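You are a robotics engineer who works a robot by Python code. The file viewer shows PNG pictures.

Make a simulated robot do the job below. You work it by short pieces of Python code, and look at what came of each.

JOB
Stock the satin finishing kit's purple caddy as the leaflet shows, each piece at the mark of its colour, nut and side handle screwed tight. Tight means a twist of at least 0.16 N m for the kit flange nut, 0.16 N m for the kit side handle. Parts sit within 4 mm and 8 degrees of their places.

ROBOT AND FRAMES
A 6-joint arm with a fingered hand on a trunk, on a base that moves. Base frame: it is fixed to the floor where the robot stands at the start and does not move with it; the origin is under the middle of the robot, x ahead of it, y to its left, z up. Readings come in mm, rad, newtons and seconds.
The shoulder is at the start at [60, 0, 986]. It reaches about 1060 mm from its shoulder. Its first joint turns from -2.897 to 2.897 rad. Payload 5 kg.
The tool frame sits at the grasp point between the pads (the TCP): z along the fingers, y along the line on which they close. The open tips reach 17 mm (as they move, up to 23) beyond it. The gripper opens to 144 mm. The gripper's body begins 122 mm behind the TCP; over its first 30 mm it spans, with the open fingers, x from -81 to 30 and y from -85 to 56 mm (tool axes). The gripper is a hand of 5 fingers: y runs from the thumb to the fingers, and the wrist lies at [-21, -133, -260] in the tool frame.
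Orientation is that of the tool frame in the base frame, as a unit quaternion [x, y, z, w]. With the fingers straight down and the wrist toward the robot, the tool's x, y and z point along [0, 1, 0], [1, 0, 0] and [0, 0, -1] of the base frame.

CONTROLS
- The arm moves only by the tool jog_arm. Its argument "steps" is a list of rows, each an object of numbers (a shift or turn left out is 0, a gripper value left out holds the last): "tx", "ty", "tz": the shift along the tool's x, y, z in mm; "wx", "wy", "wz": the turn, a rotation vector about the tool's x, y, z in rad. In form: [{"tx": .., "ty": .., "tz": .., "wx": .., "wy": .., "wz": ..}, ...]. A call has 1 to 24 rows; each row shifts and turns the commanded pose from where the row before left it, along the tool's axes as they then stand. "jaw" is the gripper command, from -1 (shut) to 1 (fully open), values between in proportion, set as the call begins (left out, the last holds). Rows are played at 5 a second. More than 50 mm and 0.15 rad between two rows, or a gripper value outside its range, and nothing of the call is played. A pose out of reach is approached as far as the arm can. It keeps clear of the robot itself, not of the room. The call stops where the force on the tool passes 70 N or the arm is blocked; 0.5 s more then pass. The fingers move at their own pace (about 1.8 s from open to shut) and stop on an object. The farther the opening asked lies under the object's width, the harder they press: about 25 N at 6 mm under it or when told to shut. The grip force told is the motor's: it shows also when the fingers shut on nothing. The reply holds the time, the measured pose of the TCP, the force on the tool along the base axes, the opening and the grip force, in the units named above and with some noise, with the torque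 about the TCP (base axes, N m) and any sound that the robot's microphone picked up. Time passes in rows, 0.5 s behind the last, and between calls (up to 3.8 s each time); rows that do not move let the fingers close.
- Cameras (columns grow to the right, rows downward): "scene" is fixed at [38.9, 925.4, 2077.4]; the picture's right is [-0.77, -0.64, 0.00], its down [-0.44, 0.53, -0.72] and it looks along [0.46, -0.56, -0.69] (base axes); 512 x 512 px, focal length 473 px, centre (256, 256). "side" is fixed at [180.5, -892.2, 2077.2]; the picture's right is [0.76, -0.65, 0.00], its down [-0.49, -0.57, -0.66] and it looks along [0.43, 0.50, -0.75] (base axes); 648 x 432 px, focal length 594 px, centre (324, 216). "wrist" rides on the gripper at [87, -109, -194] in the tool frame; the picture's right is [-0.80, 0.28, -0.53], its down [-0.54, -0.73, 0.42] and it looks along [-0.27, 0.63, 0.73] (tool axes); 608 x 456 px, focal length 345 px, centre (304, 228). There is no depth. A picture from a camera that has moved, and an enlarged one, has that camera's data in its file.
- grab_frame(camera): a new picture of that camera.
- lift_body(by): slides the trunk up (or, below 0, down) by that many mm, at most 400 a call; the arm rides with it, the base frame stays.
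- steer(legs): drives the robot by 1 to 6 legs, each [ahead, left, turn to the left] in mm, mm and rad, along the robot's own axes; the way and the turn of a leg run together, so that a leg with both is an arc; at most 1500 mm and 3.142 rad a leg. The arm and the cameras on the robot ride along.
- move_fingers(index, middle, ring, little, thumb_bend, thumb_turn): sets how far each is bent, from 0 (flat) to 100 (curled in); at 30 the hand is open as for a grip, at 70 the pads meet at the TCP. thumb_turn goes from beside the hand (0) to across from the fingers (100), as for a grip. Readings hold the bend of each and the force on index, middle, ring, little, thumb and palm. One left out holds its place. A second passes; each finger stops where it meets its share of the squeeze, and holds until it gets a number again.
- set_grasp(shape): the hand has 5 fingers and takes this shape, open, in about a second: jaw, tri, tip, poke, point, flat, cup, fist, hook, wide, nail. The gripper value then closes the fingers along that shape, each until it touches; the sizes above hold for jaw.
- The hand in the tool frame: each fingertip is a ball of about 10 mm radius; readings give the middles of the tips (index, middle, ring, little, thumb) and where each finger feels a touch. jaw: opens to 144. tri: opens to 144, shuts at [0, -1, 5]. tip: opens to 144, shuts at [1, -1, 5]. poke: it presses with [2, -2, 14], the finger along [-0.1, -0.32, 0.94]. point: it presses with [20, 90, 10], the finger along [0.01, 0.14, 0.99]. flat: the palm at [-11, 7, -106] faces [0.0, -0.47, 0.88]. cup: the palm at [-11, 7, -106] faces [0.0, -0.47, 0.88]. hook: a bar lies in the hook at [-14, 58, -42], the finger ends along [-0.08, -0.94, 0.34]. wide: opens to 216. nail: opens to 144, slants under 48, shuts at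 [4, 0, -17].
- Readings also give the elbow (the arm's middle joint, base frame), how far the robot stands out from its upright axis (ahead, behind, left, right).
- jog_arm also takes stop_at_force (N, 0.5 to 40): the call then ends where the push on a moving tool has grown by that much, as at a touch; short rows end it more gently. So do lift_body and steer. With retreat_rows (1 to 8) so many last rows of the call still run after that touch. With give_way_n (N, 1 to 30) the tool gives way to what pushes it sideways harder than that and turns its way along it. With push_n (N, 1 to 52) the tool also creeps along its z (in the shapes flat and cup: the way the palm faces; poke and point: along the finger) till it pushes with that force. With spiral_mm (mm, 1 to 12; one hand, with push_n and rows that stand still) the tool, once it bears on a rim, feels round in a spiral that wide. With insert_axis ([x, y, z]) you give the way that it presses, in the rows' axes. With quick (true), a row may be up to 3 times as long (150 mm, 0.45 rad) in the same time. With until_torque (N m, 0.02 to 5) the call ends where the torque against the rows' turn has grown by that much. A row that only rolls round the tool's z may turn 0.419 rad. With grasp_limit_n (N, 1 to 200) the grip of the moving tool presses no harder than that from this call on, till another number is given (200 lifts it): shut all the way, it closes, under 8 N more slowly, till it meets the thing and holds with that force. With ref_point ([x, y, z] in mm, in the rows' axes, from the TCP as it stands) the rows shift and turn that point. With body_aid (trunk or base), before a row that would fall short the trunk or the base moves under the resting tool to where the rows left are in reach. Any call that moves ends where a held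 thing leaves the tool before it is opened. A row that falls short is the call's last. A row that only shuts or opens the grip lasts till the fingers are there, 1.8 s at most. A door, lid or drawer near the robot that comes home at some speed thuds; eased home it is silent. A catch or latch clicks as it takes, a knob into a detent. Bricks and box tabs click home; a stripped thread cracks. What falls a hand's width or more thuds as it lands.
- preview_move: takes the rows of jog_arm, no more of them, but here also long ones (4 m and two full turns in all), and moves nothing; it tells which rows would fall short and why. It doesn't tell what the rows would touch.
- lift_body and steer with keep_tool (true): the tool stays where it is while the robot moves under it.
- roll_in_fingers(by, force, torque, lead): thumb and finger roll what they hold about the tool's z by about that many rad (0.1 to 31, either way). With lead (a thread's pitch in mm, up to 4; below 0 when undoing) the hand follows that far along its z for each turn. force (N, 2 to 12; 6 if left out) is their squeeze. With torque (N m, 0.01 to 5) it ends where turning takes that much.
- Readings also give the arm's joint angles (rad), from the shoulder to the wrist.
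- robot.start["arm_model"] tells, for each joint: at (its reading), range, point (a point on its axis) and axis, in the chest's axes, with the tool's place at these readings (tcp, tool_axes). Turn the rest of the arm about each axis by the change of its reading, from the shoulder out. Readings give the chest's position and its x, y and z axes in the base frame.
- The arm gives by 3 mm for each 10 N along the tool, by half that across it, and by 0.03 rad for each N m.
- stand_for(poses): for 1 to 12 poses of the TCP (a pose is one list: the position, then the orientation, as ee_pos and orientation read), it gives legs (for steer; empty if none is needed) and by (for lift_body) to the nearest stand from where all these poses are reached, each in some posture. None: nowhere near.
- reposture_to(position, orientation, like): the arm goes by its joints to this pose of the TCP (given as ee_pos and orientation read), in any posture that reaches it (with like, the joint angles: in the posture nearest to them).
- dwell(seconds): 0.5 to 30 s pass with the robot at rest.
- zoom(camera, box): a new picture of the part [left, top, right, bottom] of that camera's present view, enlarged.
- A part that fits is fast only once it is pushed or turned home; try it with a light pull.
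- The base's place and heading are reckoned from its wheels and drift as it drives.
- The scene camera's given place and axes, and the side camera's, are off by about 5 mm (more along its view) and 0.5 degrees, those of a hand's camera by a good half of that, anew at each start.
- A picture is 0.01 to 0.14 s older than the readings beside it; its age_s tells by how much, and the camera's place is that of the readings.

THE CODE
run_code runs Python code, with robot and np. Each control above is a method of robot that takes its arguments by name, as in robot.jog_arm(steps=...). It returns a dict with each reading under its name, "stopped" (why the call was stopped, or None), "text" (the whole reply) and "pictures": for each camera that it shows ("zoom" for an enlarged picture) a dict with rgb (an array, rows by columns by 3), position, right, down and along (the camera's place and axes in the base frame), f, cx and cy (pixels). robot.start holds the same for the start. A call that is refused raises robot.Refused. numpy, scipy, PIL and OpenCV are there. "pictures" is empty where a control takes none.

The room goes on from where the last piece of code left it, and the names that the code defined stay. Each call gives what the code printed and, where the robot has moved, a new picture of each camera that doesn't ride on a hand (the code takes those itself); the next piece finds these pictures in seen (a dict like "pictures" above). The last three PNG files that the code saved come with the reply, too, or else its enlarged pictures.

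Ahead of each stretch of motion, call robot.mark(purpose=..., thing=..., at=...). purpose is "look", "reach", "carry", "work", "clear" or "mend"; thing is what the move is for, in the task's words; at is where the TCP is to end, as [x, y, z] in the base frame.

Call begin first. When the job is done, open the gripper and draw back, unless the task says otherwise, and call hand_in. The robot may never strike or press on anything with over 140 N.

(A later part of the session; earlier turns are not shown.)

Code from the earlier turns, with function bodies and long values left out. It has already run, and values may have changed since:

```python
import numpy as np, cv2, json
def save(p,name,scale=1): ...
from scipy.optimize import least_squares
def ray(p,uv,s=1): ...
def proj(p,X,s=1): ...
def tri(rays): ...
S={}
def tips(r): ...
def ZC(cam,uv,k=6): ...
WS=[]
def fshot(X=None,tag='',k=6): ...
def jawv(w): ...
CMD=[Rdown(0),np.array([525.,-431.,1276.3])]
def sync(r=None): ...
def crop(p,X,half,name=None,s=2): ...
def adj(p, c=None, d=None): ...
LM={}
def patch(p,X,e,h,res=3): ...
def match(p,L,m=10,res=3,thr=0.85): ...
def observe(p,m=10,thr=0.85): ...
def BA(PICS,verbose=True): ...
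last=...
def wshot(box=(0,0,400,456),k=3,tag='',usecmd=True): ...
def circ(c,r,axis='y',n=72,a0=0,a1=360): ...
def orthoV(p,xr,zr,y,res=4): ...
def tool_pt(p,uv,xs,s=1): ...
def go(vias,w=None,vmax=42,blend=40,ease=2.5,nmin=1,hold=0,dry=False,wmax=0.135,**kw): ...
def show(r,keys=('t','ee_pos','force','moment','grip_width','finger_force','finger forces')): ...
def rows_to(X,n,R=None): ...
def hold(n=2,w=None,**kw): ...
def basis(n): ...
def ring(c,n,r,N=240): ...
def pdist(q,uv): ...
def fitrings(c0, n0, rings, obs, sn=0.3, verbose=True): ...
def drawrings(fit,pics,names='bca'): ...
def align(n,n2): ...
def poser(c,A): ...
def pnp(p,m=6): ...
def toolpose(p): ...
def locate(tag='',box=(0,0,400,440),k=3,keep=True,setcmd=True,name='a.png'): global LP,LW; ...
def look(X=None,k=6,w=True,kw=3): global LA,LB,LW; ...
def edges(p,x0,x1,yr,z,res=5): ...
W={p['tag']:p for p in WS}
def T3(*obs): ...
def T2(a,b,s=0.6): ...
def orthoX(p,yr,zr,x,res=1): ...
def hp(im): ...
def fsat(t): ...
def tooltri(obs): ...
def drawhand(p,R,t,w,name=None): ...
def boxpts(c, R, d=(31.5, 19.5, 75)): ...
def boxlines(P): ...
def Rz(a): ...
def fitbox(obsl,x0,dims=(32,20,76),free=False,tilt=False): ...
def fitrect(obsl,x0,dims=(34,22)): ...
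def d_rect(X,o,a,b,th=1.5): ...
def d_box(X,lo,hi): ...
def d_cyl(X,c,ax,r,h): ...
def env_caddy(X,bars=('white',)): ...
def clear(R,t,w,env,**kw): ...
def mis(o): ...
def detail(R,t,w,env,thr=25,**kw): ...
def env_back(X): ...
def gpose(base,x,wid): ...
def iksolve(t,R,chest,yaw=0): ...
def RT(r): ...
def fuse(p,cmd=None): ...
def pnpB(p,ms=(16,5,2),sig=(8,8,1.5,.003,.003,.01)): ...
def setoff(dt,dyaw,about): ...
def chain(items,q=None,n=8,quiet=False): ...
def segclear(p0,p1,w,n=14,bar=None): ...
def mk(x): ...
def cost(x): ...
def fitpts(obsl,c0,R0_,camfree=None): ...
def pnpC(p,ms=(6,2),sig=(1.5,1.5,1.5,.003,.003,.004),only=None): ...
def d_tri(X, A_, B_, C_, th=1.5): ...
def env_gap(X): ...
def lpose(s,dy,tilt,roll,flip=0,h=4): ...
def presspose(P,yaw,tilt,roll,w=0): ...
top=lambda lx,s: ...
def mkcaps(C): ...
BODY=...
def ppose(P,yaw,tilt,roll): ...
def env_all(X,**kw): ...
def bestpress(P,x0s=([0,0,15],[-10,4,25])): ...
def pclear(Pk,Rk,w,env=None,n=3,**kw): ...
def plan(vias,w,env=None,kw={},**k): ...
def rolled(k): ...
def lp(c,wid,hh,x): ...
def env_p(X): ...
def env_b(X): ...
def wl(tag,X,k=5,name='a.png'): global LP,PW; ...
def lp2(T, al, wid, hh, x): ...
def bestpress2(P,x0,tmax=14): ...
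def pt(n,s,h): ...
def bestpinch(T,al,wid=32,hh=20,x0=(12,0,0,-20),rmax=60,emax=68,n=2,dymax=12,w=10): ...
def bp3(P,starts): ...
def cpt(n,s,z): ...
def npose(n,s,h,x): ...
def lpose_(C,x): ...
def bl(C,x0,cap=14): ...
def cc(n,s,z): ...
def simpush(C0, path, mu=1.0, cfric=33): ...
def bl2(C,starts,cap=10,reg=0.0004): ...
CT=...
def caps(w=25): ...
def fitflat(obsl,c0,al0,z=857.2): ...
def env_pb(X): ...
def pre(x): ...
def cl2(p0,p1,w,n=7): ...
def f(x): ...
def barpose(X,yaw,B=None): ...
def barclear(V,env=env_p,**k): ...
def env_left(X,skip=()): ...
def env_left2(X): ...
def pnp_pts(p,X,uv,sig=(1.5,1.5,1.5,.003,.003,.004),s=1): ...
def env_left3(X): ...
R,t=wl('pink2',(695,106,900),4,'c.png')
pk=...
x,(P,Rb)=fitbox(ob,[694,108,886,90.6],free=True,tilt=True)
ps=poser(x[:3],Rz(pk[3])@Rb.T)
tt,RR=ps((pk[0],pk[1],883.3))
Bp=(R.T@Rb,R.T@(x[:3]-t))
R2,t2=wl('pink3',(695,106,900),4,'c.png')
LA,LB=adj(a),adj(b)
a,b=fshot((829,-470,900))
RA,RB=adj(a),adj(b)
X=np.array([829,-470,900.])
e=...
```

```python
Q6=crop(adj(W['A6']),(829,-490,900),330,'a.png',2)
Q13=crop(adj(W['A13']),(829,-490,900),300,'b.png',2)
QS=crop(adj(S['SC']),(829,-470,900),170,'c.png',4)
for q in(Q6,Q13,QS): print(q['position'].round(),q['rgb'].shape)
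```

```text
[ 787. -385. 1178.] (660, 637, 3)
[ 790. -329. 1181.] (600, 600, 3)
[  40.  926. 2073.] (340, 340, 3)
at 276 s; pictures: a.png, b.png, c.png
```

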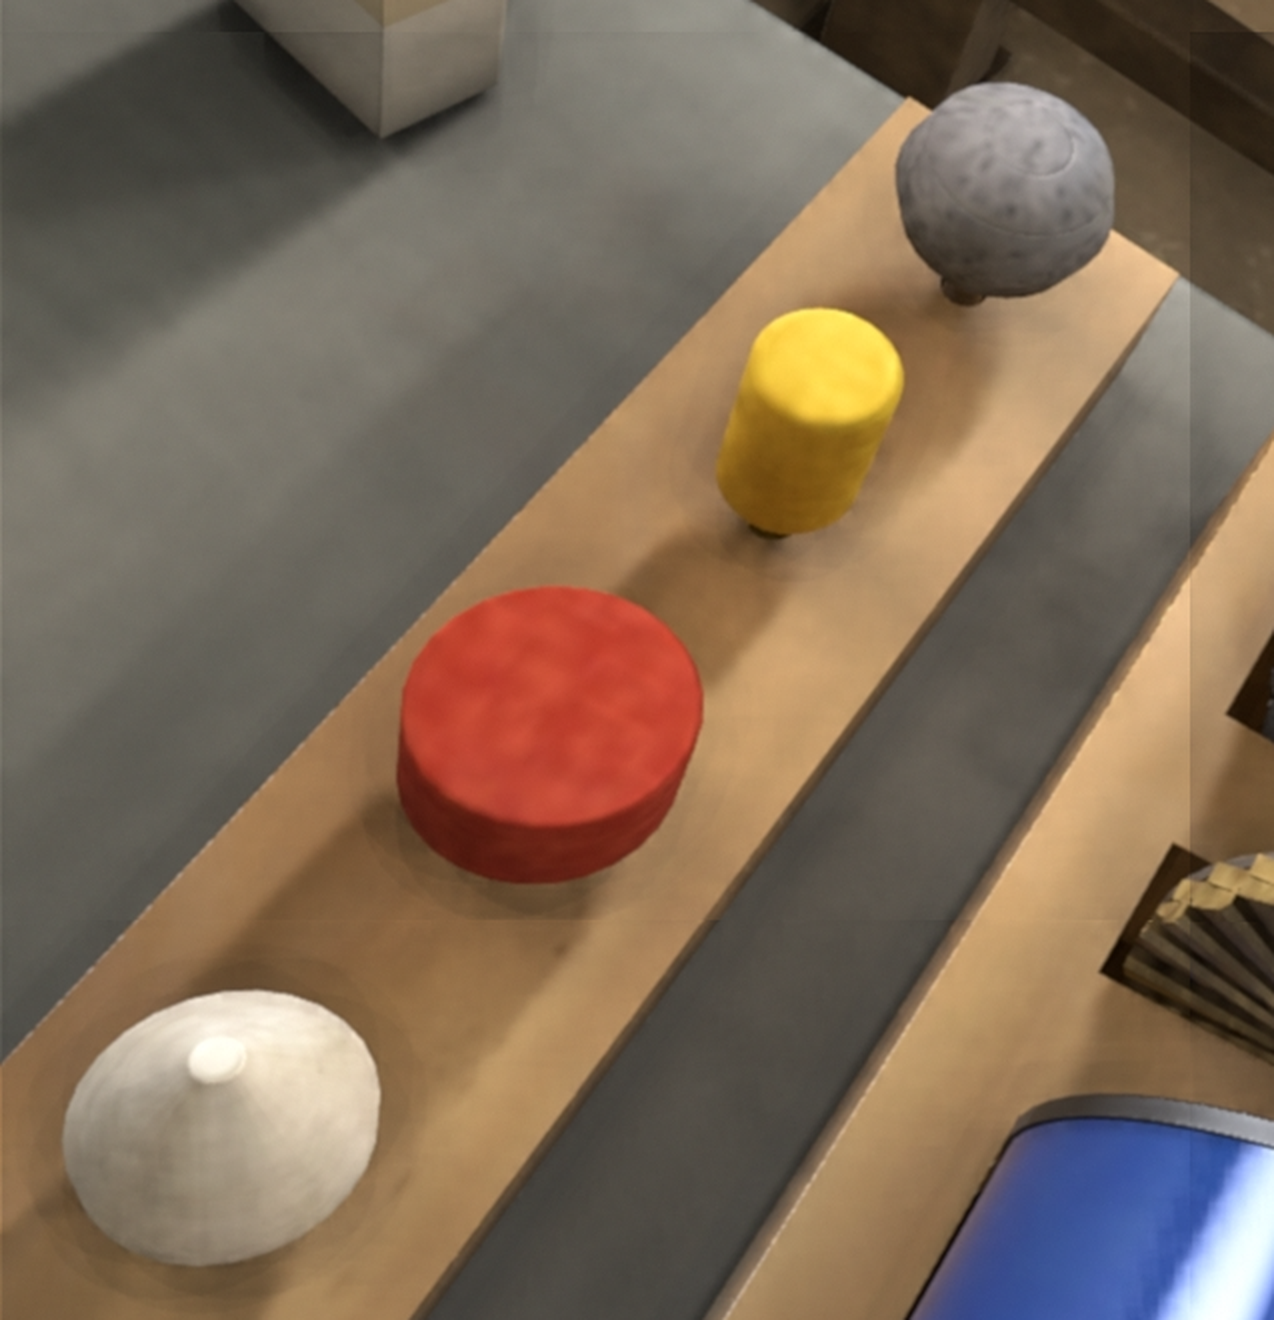

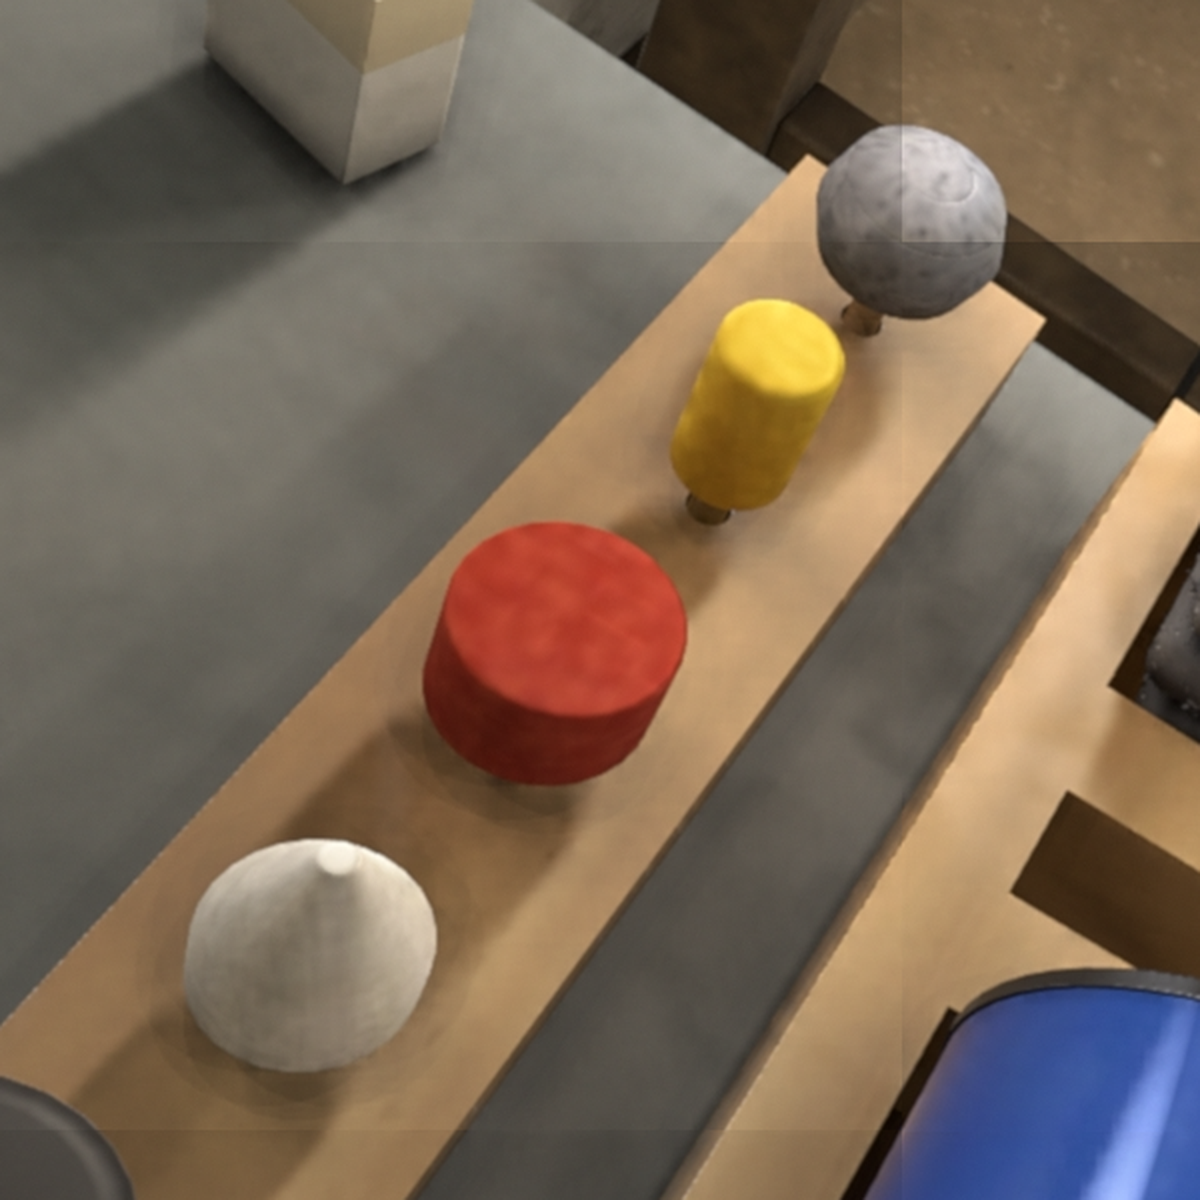

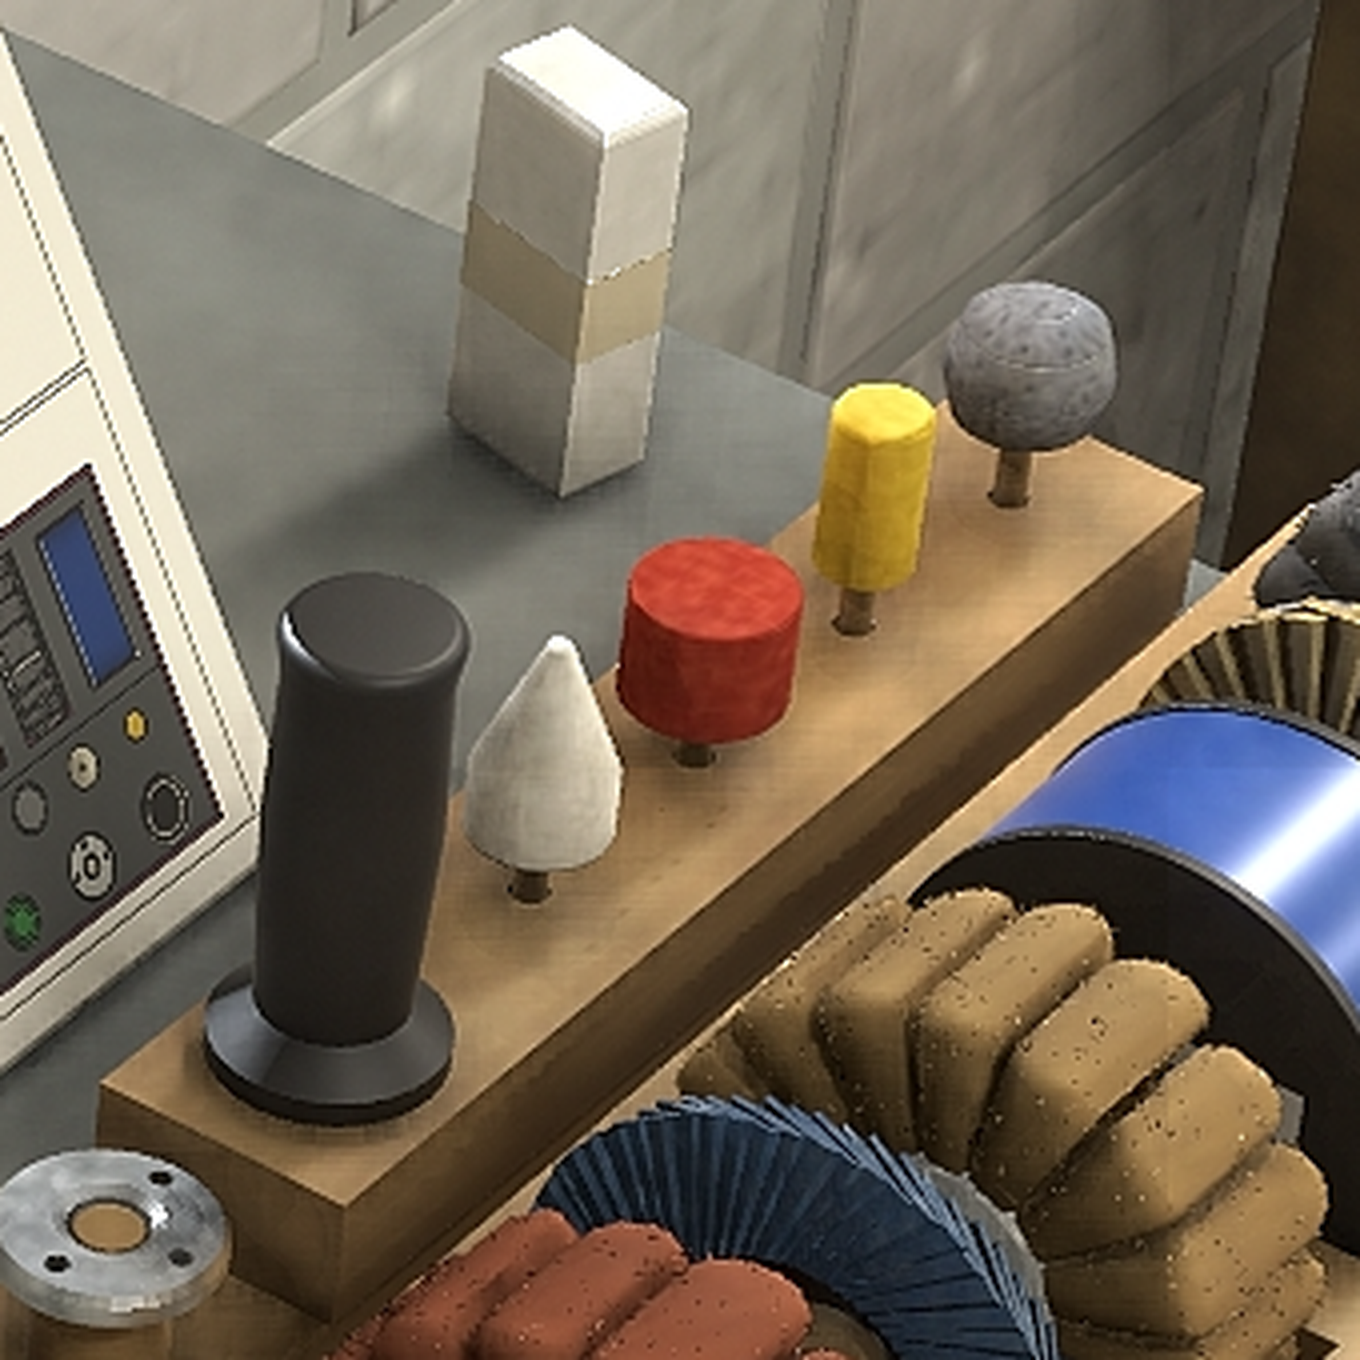

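```python
from scipy.ndimage import map_coordinates, gaussian_filter
from scipy.spatial import ConvexHull
def revhull(p,c,n,prof,N=72):
    n=np.array(n,float)/np.linalg.norm(n)
    P=np.concatenate([ring(np.array(c,float)+n*z,n,r_,N)[:-1] for r_,z in prof]); q=proj(p,P); h=ConvexHull(q); return q[h.vertices],h.equations
def resamp(poly,m):
    P=np.r_[poly,poly[:1]]; s=np.r_[0,np.cumsum(np.linalg.norm(np.diff(P,axis=0),axis=1))]; u=np.linspace(0,s[-1],m,endpoint=False)
    f=lambda u:np.stack([np.interp(u%s[-1],s,P[:,j]) for j in(0,1)],1)
    Q=f(u); T=f(u+1.0)-f(u-1.0); T/=np.linalg.norm(T,axis=1)[:,None]; return Q,np.stack([T[:,1],-T[:,0]],1)
def labim(p):
    if 'lab' not in p or p['lab'].shape[:2]!=p['rgb'].shape[:2]:
        L=cv2.cvtColor(np.ascontiguousarray(p['rgb']),cv2.COLOR_RGB2LAB).astype(np.float32); L[...,0]*=0.5; p['lab']=gaussian_filter(L,(0.7,0.7,0))
    return p['lab']
def snap(p,Q,Nn,rng,thr=1.2,sig=None):
    L=labim(p); s=np.arange(-rng,rng+.01,0.25); X=Q[:,None]+Nn[:,None]*s[None,:,None]
    V=np.stack([map_coordinates(L[...,k],[X[...,1]-0.5,X[...,0]-0.5],order=1,mode='nearest') for k in range(3)],-1)
    G=np.linalg.norm(V[:,4:]-V[:,:-4],axis=-1); sm=s[2:-2]; Gw=G*np.exp(-0.5*(sm/(sig or rng))**2)
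    k=Gw.argmax(1); g=G[np.arange(len(Q)),k]; H,Wd=L.shape[:2]
    ok=(g>thr)&(k>0)&(k<len(sm)-1)&(Q[:,0]>3)&(Q[:,1]>3)&(Q[:,0]<Wd-3)&(Q[:,1]<H-3)
    return (Q+Nn*sm[k][:,None]),ok
def fitrev(pics,c0,proff,par0,sigp,n0=(0,0,1),sn=0.02,rngs=(2.5,1.5,0.8),masks=None,shift=0.0,sc=(50,50,50),verbose=True):
    # pose of a convex solid of revolution from its outlines; shift: free sideways offset (mm) of each picture
    n0=np.array(n0,float); n0/=np.linalg.norm(n0); a_,b_=basis(n0); m=len(par0); K=len(pics)
    x=np.r_[c0,0,0,par0,np.zeros(2*K)].astype(float); x0=x.copy(); sg=np.r_[sc,sn,sn,sigp,np.full(2*K,max(shift,1e-3))]
    def model(x,i):
        p=pics[i]; n=n0+x[3]*a_+x[4]*b_; c=x[:3]+x[5+m+2*i]*p['right']+x[6+m+2*i]*p['down']; return revhull(p,c,n,proff(*x[5:5+m]))
    ppm=[p['f']/((np.array(c0)-p['position'])@p['along']) for p in pics]
    for rg in rngs:
        ob=[]
        for i,p in enumerate(pics):
            Q,Nn=resamp(model(x,i)[0],60); U,ok=snap(p,Q,Nn,max(rg*ppm[i],1.5))
            if masks and masks[i] is not None: ok&=masks[i](U)
            ob.append(U[ok])
        def f(x):
            o=[(x-x0)/sg]
            for i in range(K):
                if len(ob[i]): eq=model(x,i)[1]; o.append((ob[i]@eq[:,:2].T+eq[:,2]).max(1)/ppm[i]/0.35)
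            return np.concatenate(o)
        s=least_squares(f,x,loss='cauchy',x_scale=np.minimum(sg,1),diff_step=None,max_nfev=25); x=s.x
    n=n0+x[3]*a_+x[4]*b_; n/=np.linalg.norm(n)
    if verbose: print('c',x[:3].round(2),'n',n.round(3),'par',x[5:5+m].round(2),'shifts',x[5+m:].round(1) if shift else '', 'pts',[len(o) for o in ob],'med',np.median(np.abs(s.fun[len(x):]))*0.35)
    return dict(c=x[:3],n=n,par=x[5:5+m],prof=proff(*x[5:5+m]),hulls=[model(x,i)[0] for i in range(K)],ob=ob)
def sheet(pics,fits,name,size=400,pad=1.35,cols=4):
    tiles=[]
    for F in fits:
        for i,p in enumerate(pics):
            h=F['hulls'][i]; c=(h.min(0)+h.max(0))/2; half=(h.max(0)-h.min(0)).max()/2*pad; k=size/(2*half)
            M=np.array([[k,0,-(c[0]-half-0.5)*k-0.5],[0,k,-(c[1]-half-0.5)*k-0.5]]); im=cv2.warpAffine(np.ascontiguousarray(p['rgb']),M,(size,size),flags=cv2.INTER_CUBIC)
            cv2.polylines(im,[(((h-(c-half))*k-0.5)*8).round().astype(np.int32)],True,(0,255,255),1,cv2.LINE_AA,3)
            for u in F['ob'][i]: cv2.circle(im,tuple(((u-(c-half))*k).round().astype(int).tolist()),1,(255,0,255),-1)
            tiles.append(im)
    while len(tiles)%cols: tiles.append(np.zeros_like(tiles[0]))
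    save(np.concatenate([np.concatenate(tiles[i:i+cols],1) for i in range(0,len(tiles),cols)],0),name)
cyl=lambda r_,h:[(r_,0),(r_,h)]
cylc=lambda r_,h,ch:[(r_,0),(r_,h-ch),(r_-ch,h)]
cone=lambda r_,h1,h,r2:[(r_,0),(r_,h1),(r2,h)]
ball=lambda r_:[(r_*np.sin(a),r_-r_*np.cos(a)) for a in np.linspace(0.3,np.pi-0.3,9)]
RB2=adj(ZC('side',proj(S['sd'],(829,-500,905)),6))
PICS4=[QS,RB2,Q6,Q13]
# starting values from hand-read points
for nm,uvs in dict(red=((716,590),(552,706),(566,619)),yel=((884,413),(826,366),(781,346)),white=((558,644),(217,1060),(338,859)),grey=((1030,366),(1005,190),(912,221))).items():
    print(nm,tri([ray(QS,uvs[0],4),ray(Q6,uvs[1],2),ray(Q13,uvs[2],2)]))
```

```text
red (array([ 828.7 , -475.96,  916.  ]), [np.float64(0.10302476563342382), np.float64(0.0904891121049708), np.float64(0.18676803120530272)])
yel (array([ 828.97, -526.78,  925.39]), [np.float64(0.18146186883918813), np.float64(0.27723595755695146), np.float64(0.1735174230469213)])
white (array([ 828.45, -426.01,  932.64]), [np.float64(0.4393920333532907), np.float64(0.4731518713679862), np.float64(0.11304612527346111)])
grey (array([ 828.75, -576.67,  908.81]), [np.float64(0.1957897277615195), np.float64(0.10037674079924164), np.float64(0.1933853725298733)])
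at 276 s; pictures: 958_zoom.png
```

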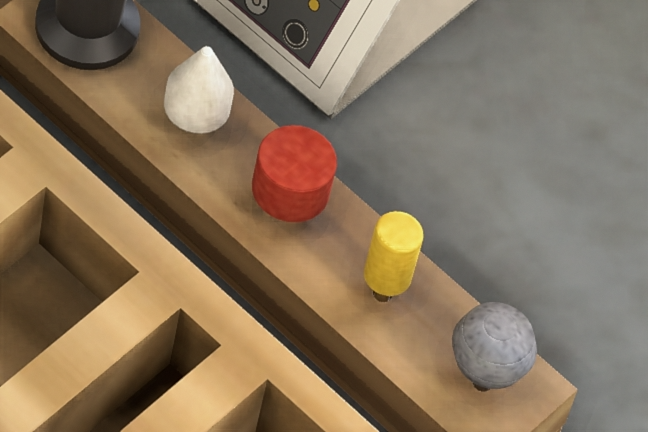

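```python
FR={}
FR['red']=fitrev(PICS4,(828.7,-476,894),cyl,(15,22),(2,3))
FR['yel']=fitrev(PICS4,(829,-526.8,894),cylc,(8.5,31,1),(2,3,0.5))
FR['white']=fitrev(PICS4,(828.5,-426,894),cone,(13,12,39,2),(2,3,3,0.5))
FR['grey']=fitrev(PICS4,(828.8,-576.7,895),ball,(14,),(2,))
sheet(PICS4,list(FR.values()),'a.png',330)
```

```text
c [ 828.41 -476.09  894.73] n [-0.01  0.    1.  ] par [14.87 21.49] shifts  pts [60, 60, 60, 60] med 0.10687046580908735
c [ 828.42 -526.18  894.76] n [-0.  0.  1.] par [ 8.95 31.62  0.81] shifts  pts [60, 60, 60, 60] med 0.11619221970587935
c [ 828.29 -426.14  895.13] n [0.01 0.   1.  ] par [12.97 11.97 37.79  1.99] shifts  pts [59, 60, 60, 60] med 0.09828012179900425
c [ 826.86 -576.17  893.63] n [ 0.1  -0.    0.99] par [15.52] shifts  pts [52, 59, 54, 60] med 0.1992310573821179
at 276 s; pictures: a.png
```

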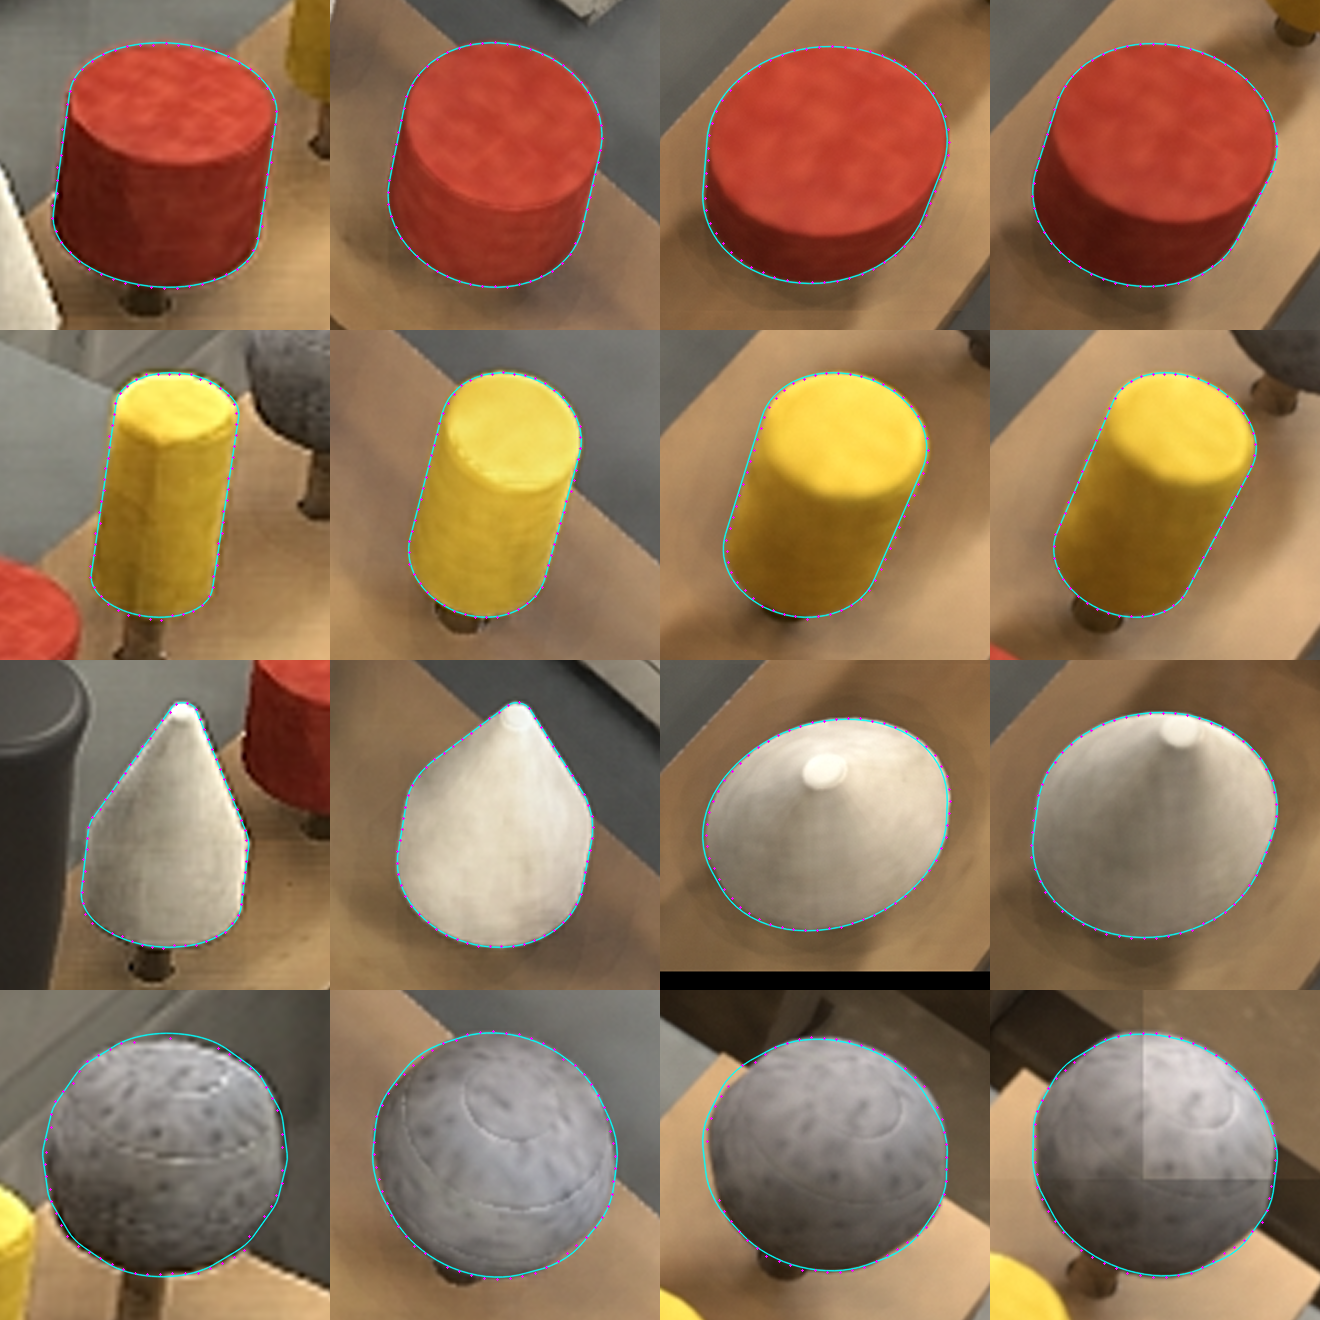

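```python
gball=lambda r1,r2,r3,h1,h:[(r1,0),(r2,h1),(r3,h/2),(r2,h-h1),(r1,h)]
FR['grey']=fitrev(PICS4,(828.4,-576.2,894.9),gball,(6,13,15,5,28),(2,2,2,2,2),sn=0.005)
print({k:LM[k]['X'].round(1).tolist() for k in LM if k[:2] in('rk','pr','h_','nh','nu','ra')})
print(CT,BODY)
SCc=crop(adj(S['SC']),(640,60,895),260); SDc=crop(adj(S['SD']),(640,60,895),420)
CA=adj(ZC('scene',proj(S['sc'],(640,120,895)),6)); CB=adj(ZC('side',proj(S['sd'],(640,120,895)),5))
peg=lambda r_,h1,h,r2:[(r_,0),(r_,h1),(r2,h)]
FP={}
for nm,c in dict(black=(639,211),blue=(639.7,153),orange=(640.3,95),green=(641,37)).items():
    FP[nm]=fitrev([SCc,SDc,CA,CB],(c[0],c[1],881),peg,(13,22,30,9),(2,4,3,2),sn=0.003,sc=(50,50,0.3))
sheet([SCc,SDc,CA,CB],list(FP.values()),'a.png',300)
```

```text
c [ 828.43 -576.21  895.02] n [0. 0. 1.] par [ 5.73 12.94 15.43  4.9  27.84] shifts  pts [58, 58, 60, 60] med 0.10650347143865449
{'h_red': [695.8, 52.5, 880.9], 'h_grey': [696.4, -1.5, 880.9], 'h_white': [697.2, -55.8, 880.9], 'h_yel': [697.7, -110.0, 880.9], 'h_handle': [642.5, -108.3, 880.8], 'nut': [833.9, -307.4, 882.5], 'rackFL': [632.3, -182.0, 896.4], 'rackFR': [637.6, -589.6, 895.4], 'rk_brL': [647.7, -197.9, 896.8], 'rk_brR': [647.8, -222.1, 896.8], 'rk_reL': [649.0, -241.6, 896.7], 'rk_reR': [648.9, -287.9, 896.9], 'rk_blL': [649.7, -307.5, 896.6], 'rk_blR': [649.3, -329.7, 896.7], 'rk_taL': [650.1, -349.2, 896.7], 'rk_taR': [650.3, -396.0, 896.7], 'rk_roL': [653.7, -414.9, 896.6], 'rk_roR': [653.7, -466.4, 896.7], 'rk_yeL': [653.7, -486.8, 896.6], 'rk_yeR': [654.0, -509.4, 896.5], 'rk_grL': [651.6, -528.3, 896.8], 'rk_grR': [652.3, -574.5, 896.5], 'nh0': [829.0, -319.0, 883.0], 'nh1': [813.4, -304.4, 884.2], 'nh2': [828.3, -289.5, 884.1], 'pr_FL': [803.9, -335.1, 880.7], 'pr_BL': [852.9, -335.5, 880.4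], 'pr_FR': [803.4, -601.2, 880.4]}
[((-14, 48, -105), (-13, 30, -38), 13, 14), ((-13, 30, -38), (-12, -3, -48), 14, 13), ((-12, -3, -48), (-14, -10, -83), 13, 10), ((-44, 44, -108), (-38, 30, -45), 13, 14), ((-38, 30, -45), (-35, -4, -54), 14, 13), ((-35, -4, -54), (-35, -14, -89), 13, 10), ((-69, 30, -112), (-60, 23, -54), 12, 14), ((-60, 23, -54), (-53, -6, -58), 14, 12), ((-53, -6, -58), (-52, -14, -95), 12, 10)] [((12, 35, -112), (5, -55, -160), 17, 24), ((-14, 38, -110), (-15, -58, -165), 18, 26), ((-40, 34, -114), (-35, -58, -165), 18, 26), ((-64, 26, -118), (-52, -50, -160), 16, 24), ((-21, -72, -180), (-21, -91, -204), 37, 37), ((-21, -91, -204), (-21, -120, -243), 37, 48), ((-21, -133, -260), (-21, -133, -260), 58, 58), ((10, -90, -200), (87, -113, -200), 9, 9), ((90, -115, -202), (90, -115, -202), 21, 21)]
c [638.63 211.69 880.91] n [ 0. -0.  1.] par [12.49 21.85 30.09  8.98] shifts  pts [60, 57, 59, 54] med 0.10136490069919424
c [639.25 153.68 881.02] n [-0.01 -0.    1.  ] par [12.64 23.33 29.53  9.42] shifts  pts [60, 60, 60, 60] med 0.10736634648575824
c [640.    95.71 881.3 ] n [-0. -0.  1.] par [12.76 23.51 29.7   8.97] shifts  pts [60, 60, 60, 60] med 0.028063105866384726
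c [640.66  37.66 881.12] n [-0.  0.  1.] par [12.73 23.71 29.69  9.07] shifts  pts [60, 60, 60, 60] med 0.07077481141034508
at 276 s; pictures: a.png
```

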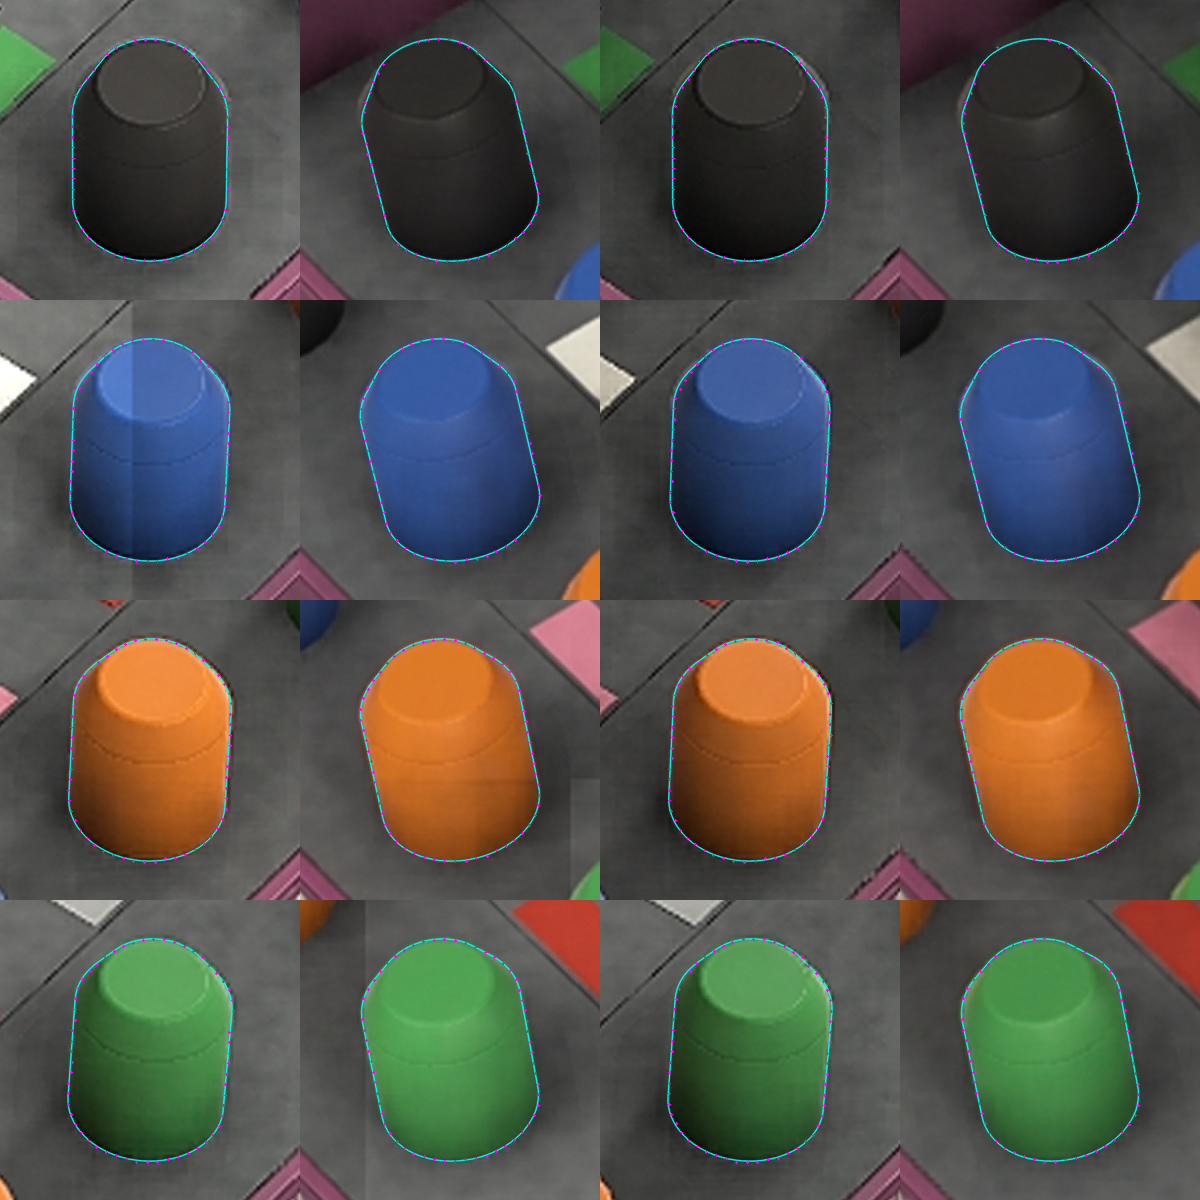

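```python
print({k:v for k,v in last.items() if k not in('pictures','text')})
R,t=wl('pink4',(695,106,900),2.5,'c.png')
a,b=fshot((700,95,975)); HA,HB=adj(a),adj(b); drawhand(HA,R,t,33.5,'a.png'); drawhand(HB,R,t,33.5,'b.png')
Rr,tr=RT(last); print((tips(last)-tr)@Rr)
```

```text
{'stopped': None, 't': 275.7, 'ee_pos': [696.2, 112.7, 938.5], 'orientation': [-0.006, 0.998, 0.058, 0.0], 'force': [-0.8, -0.6, 0.7], 'moment': [0.0, 0.02, 0.04], 'grip_width': 33.5, 'finger_force': 0.1, 'shape': 'tip', 'bend': [59.0, 95.0, 97.0, 98.0, 60.0, 100.0], 'finger forces': [0.9, 0.1, 0.1, 0.0, 0.0, 0.0], 'fingertips': [[-0.9, 26.9, 5.6], [-11.5, -5.1, -71.2], [-34.9, -10.1, -82.0], [-51.9, -10.1, -90.8], [-0.6, -29.3, 4.5]], 'touch': [[1.0, 39.1, 5.9], None, None, None, None], 'joint angles': [0.452, 0.134, 0.0, 2.122, 0.206, 1.611, -2.834], 'elbow': [407.8, 100.9, 1409.6], "joints allow a turn about the tool's z of": [1.222, -0.175], 'trunk travel left (down, up)': [-475.0, 115.0], 'robot x, y, heading': [272.5, 137.1, -0.0], 'stands out': [511.0, 319.0, 319.0, 319.0], 'chest position': [273.1, 137.1, 1066.0], 'chest axes': [[1.0, -0.0009, -0.0006], [0.0009, 1.0, 0.0], [0.0006, 0.0, 1.0]]}
marks {'h_red': 0.1, 'tag_green': 0.1, 'tag_white': 0.2, 'tag_pink': 0.0, 'tag_red': 0.1, 'ttag2': 0.5} d [-0.47 -1.91 -0.18] [-0.   -0.02 -0.13]
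true-cmd [ 0.49 -0.13 -0.51] [-0.05 -0.16  0.01]
[[ -0.9  26.9   5.6]
 [-11.5  -5.1 -71.2]
 [-34.9 -10.1 -82. ]
 [-51.9 -10.1 -90.8]
 [ -0.6 -29.3   4.5]]
at 276 s; pictures: c.png, a.png, b.png
```

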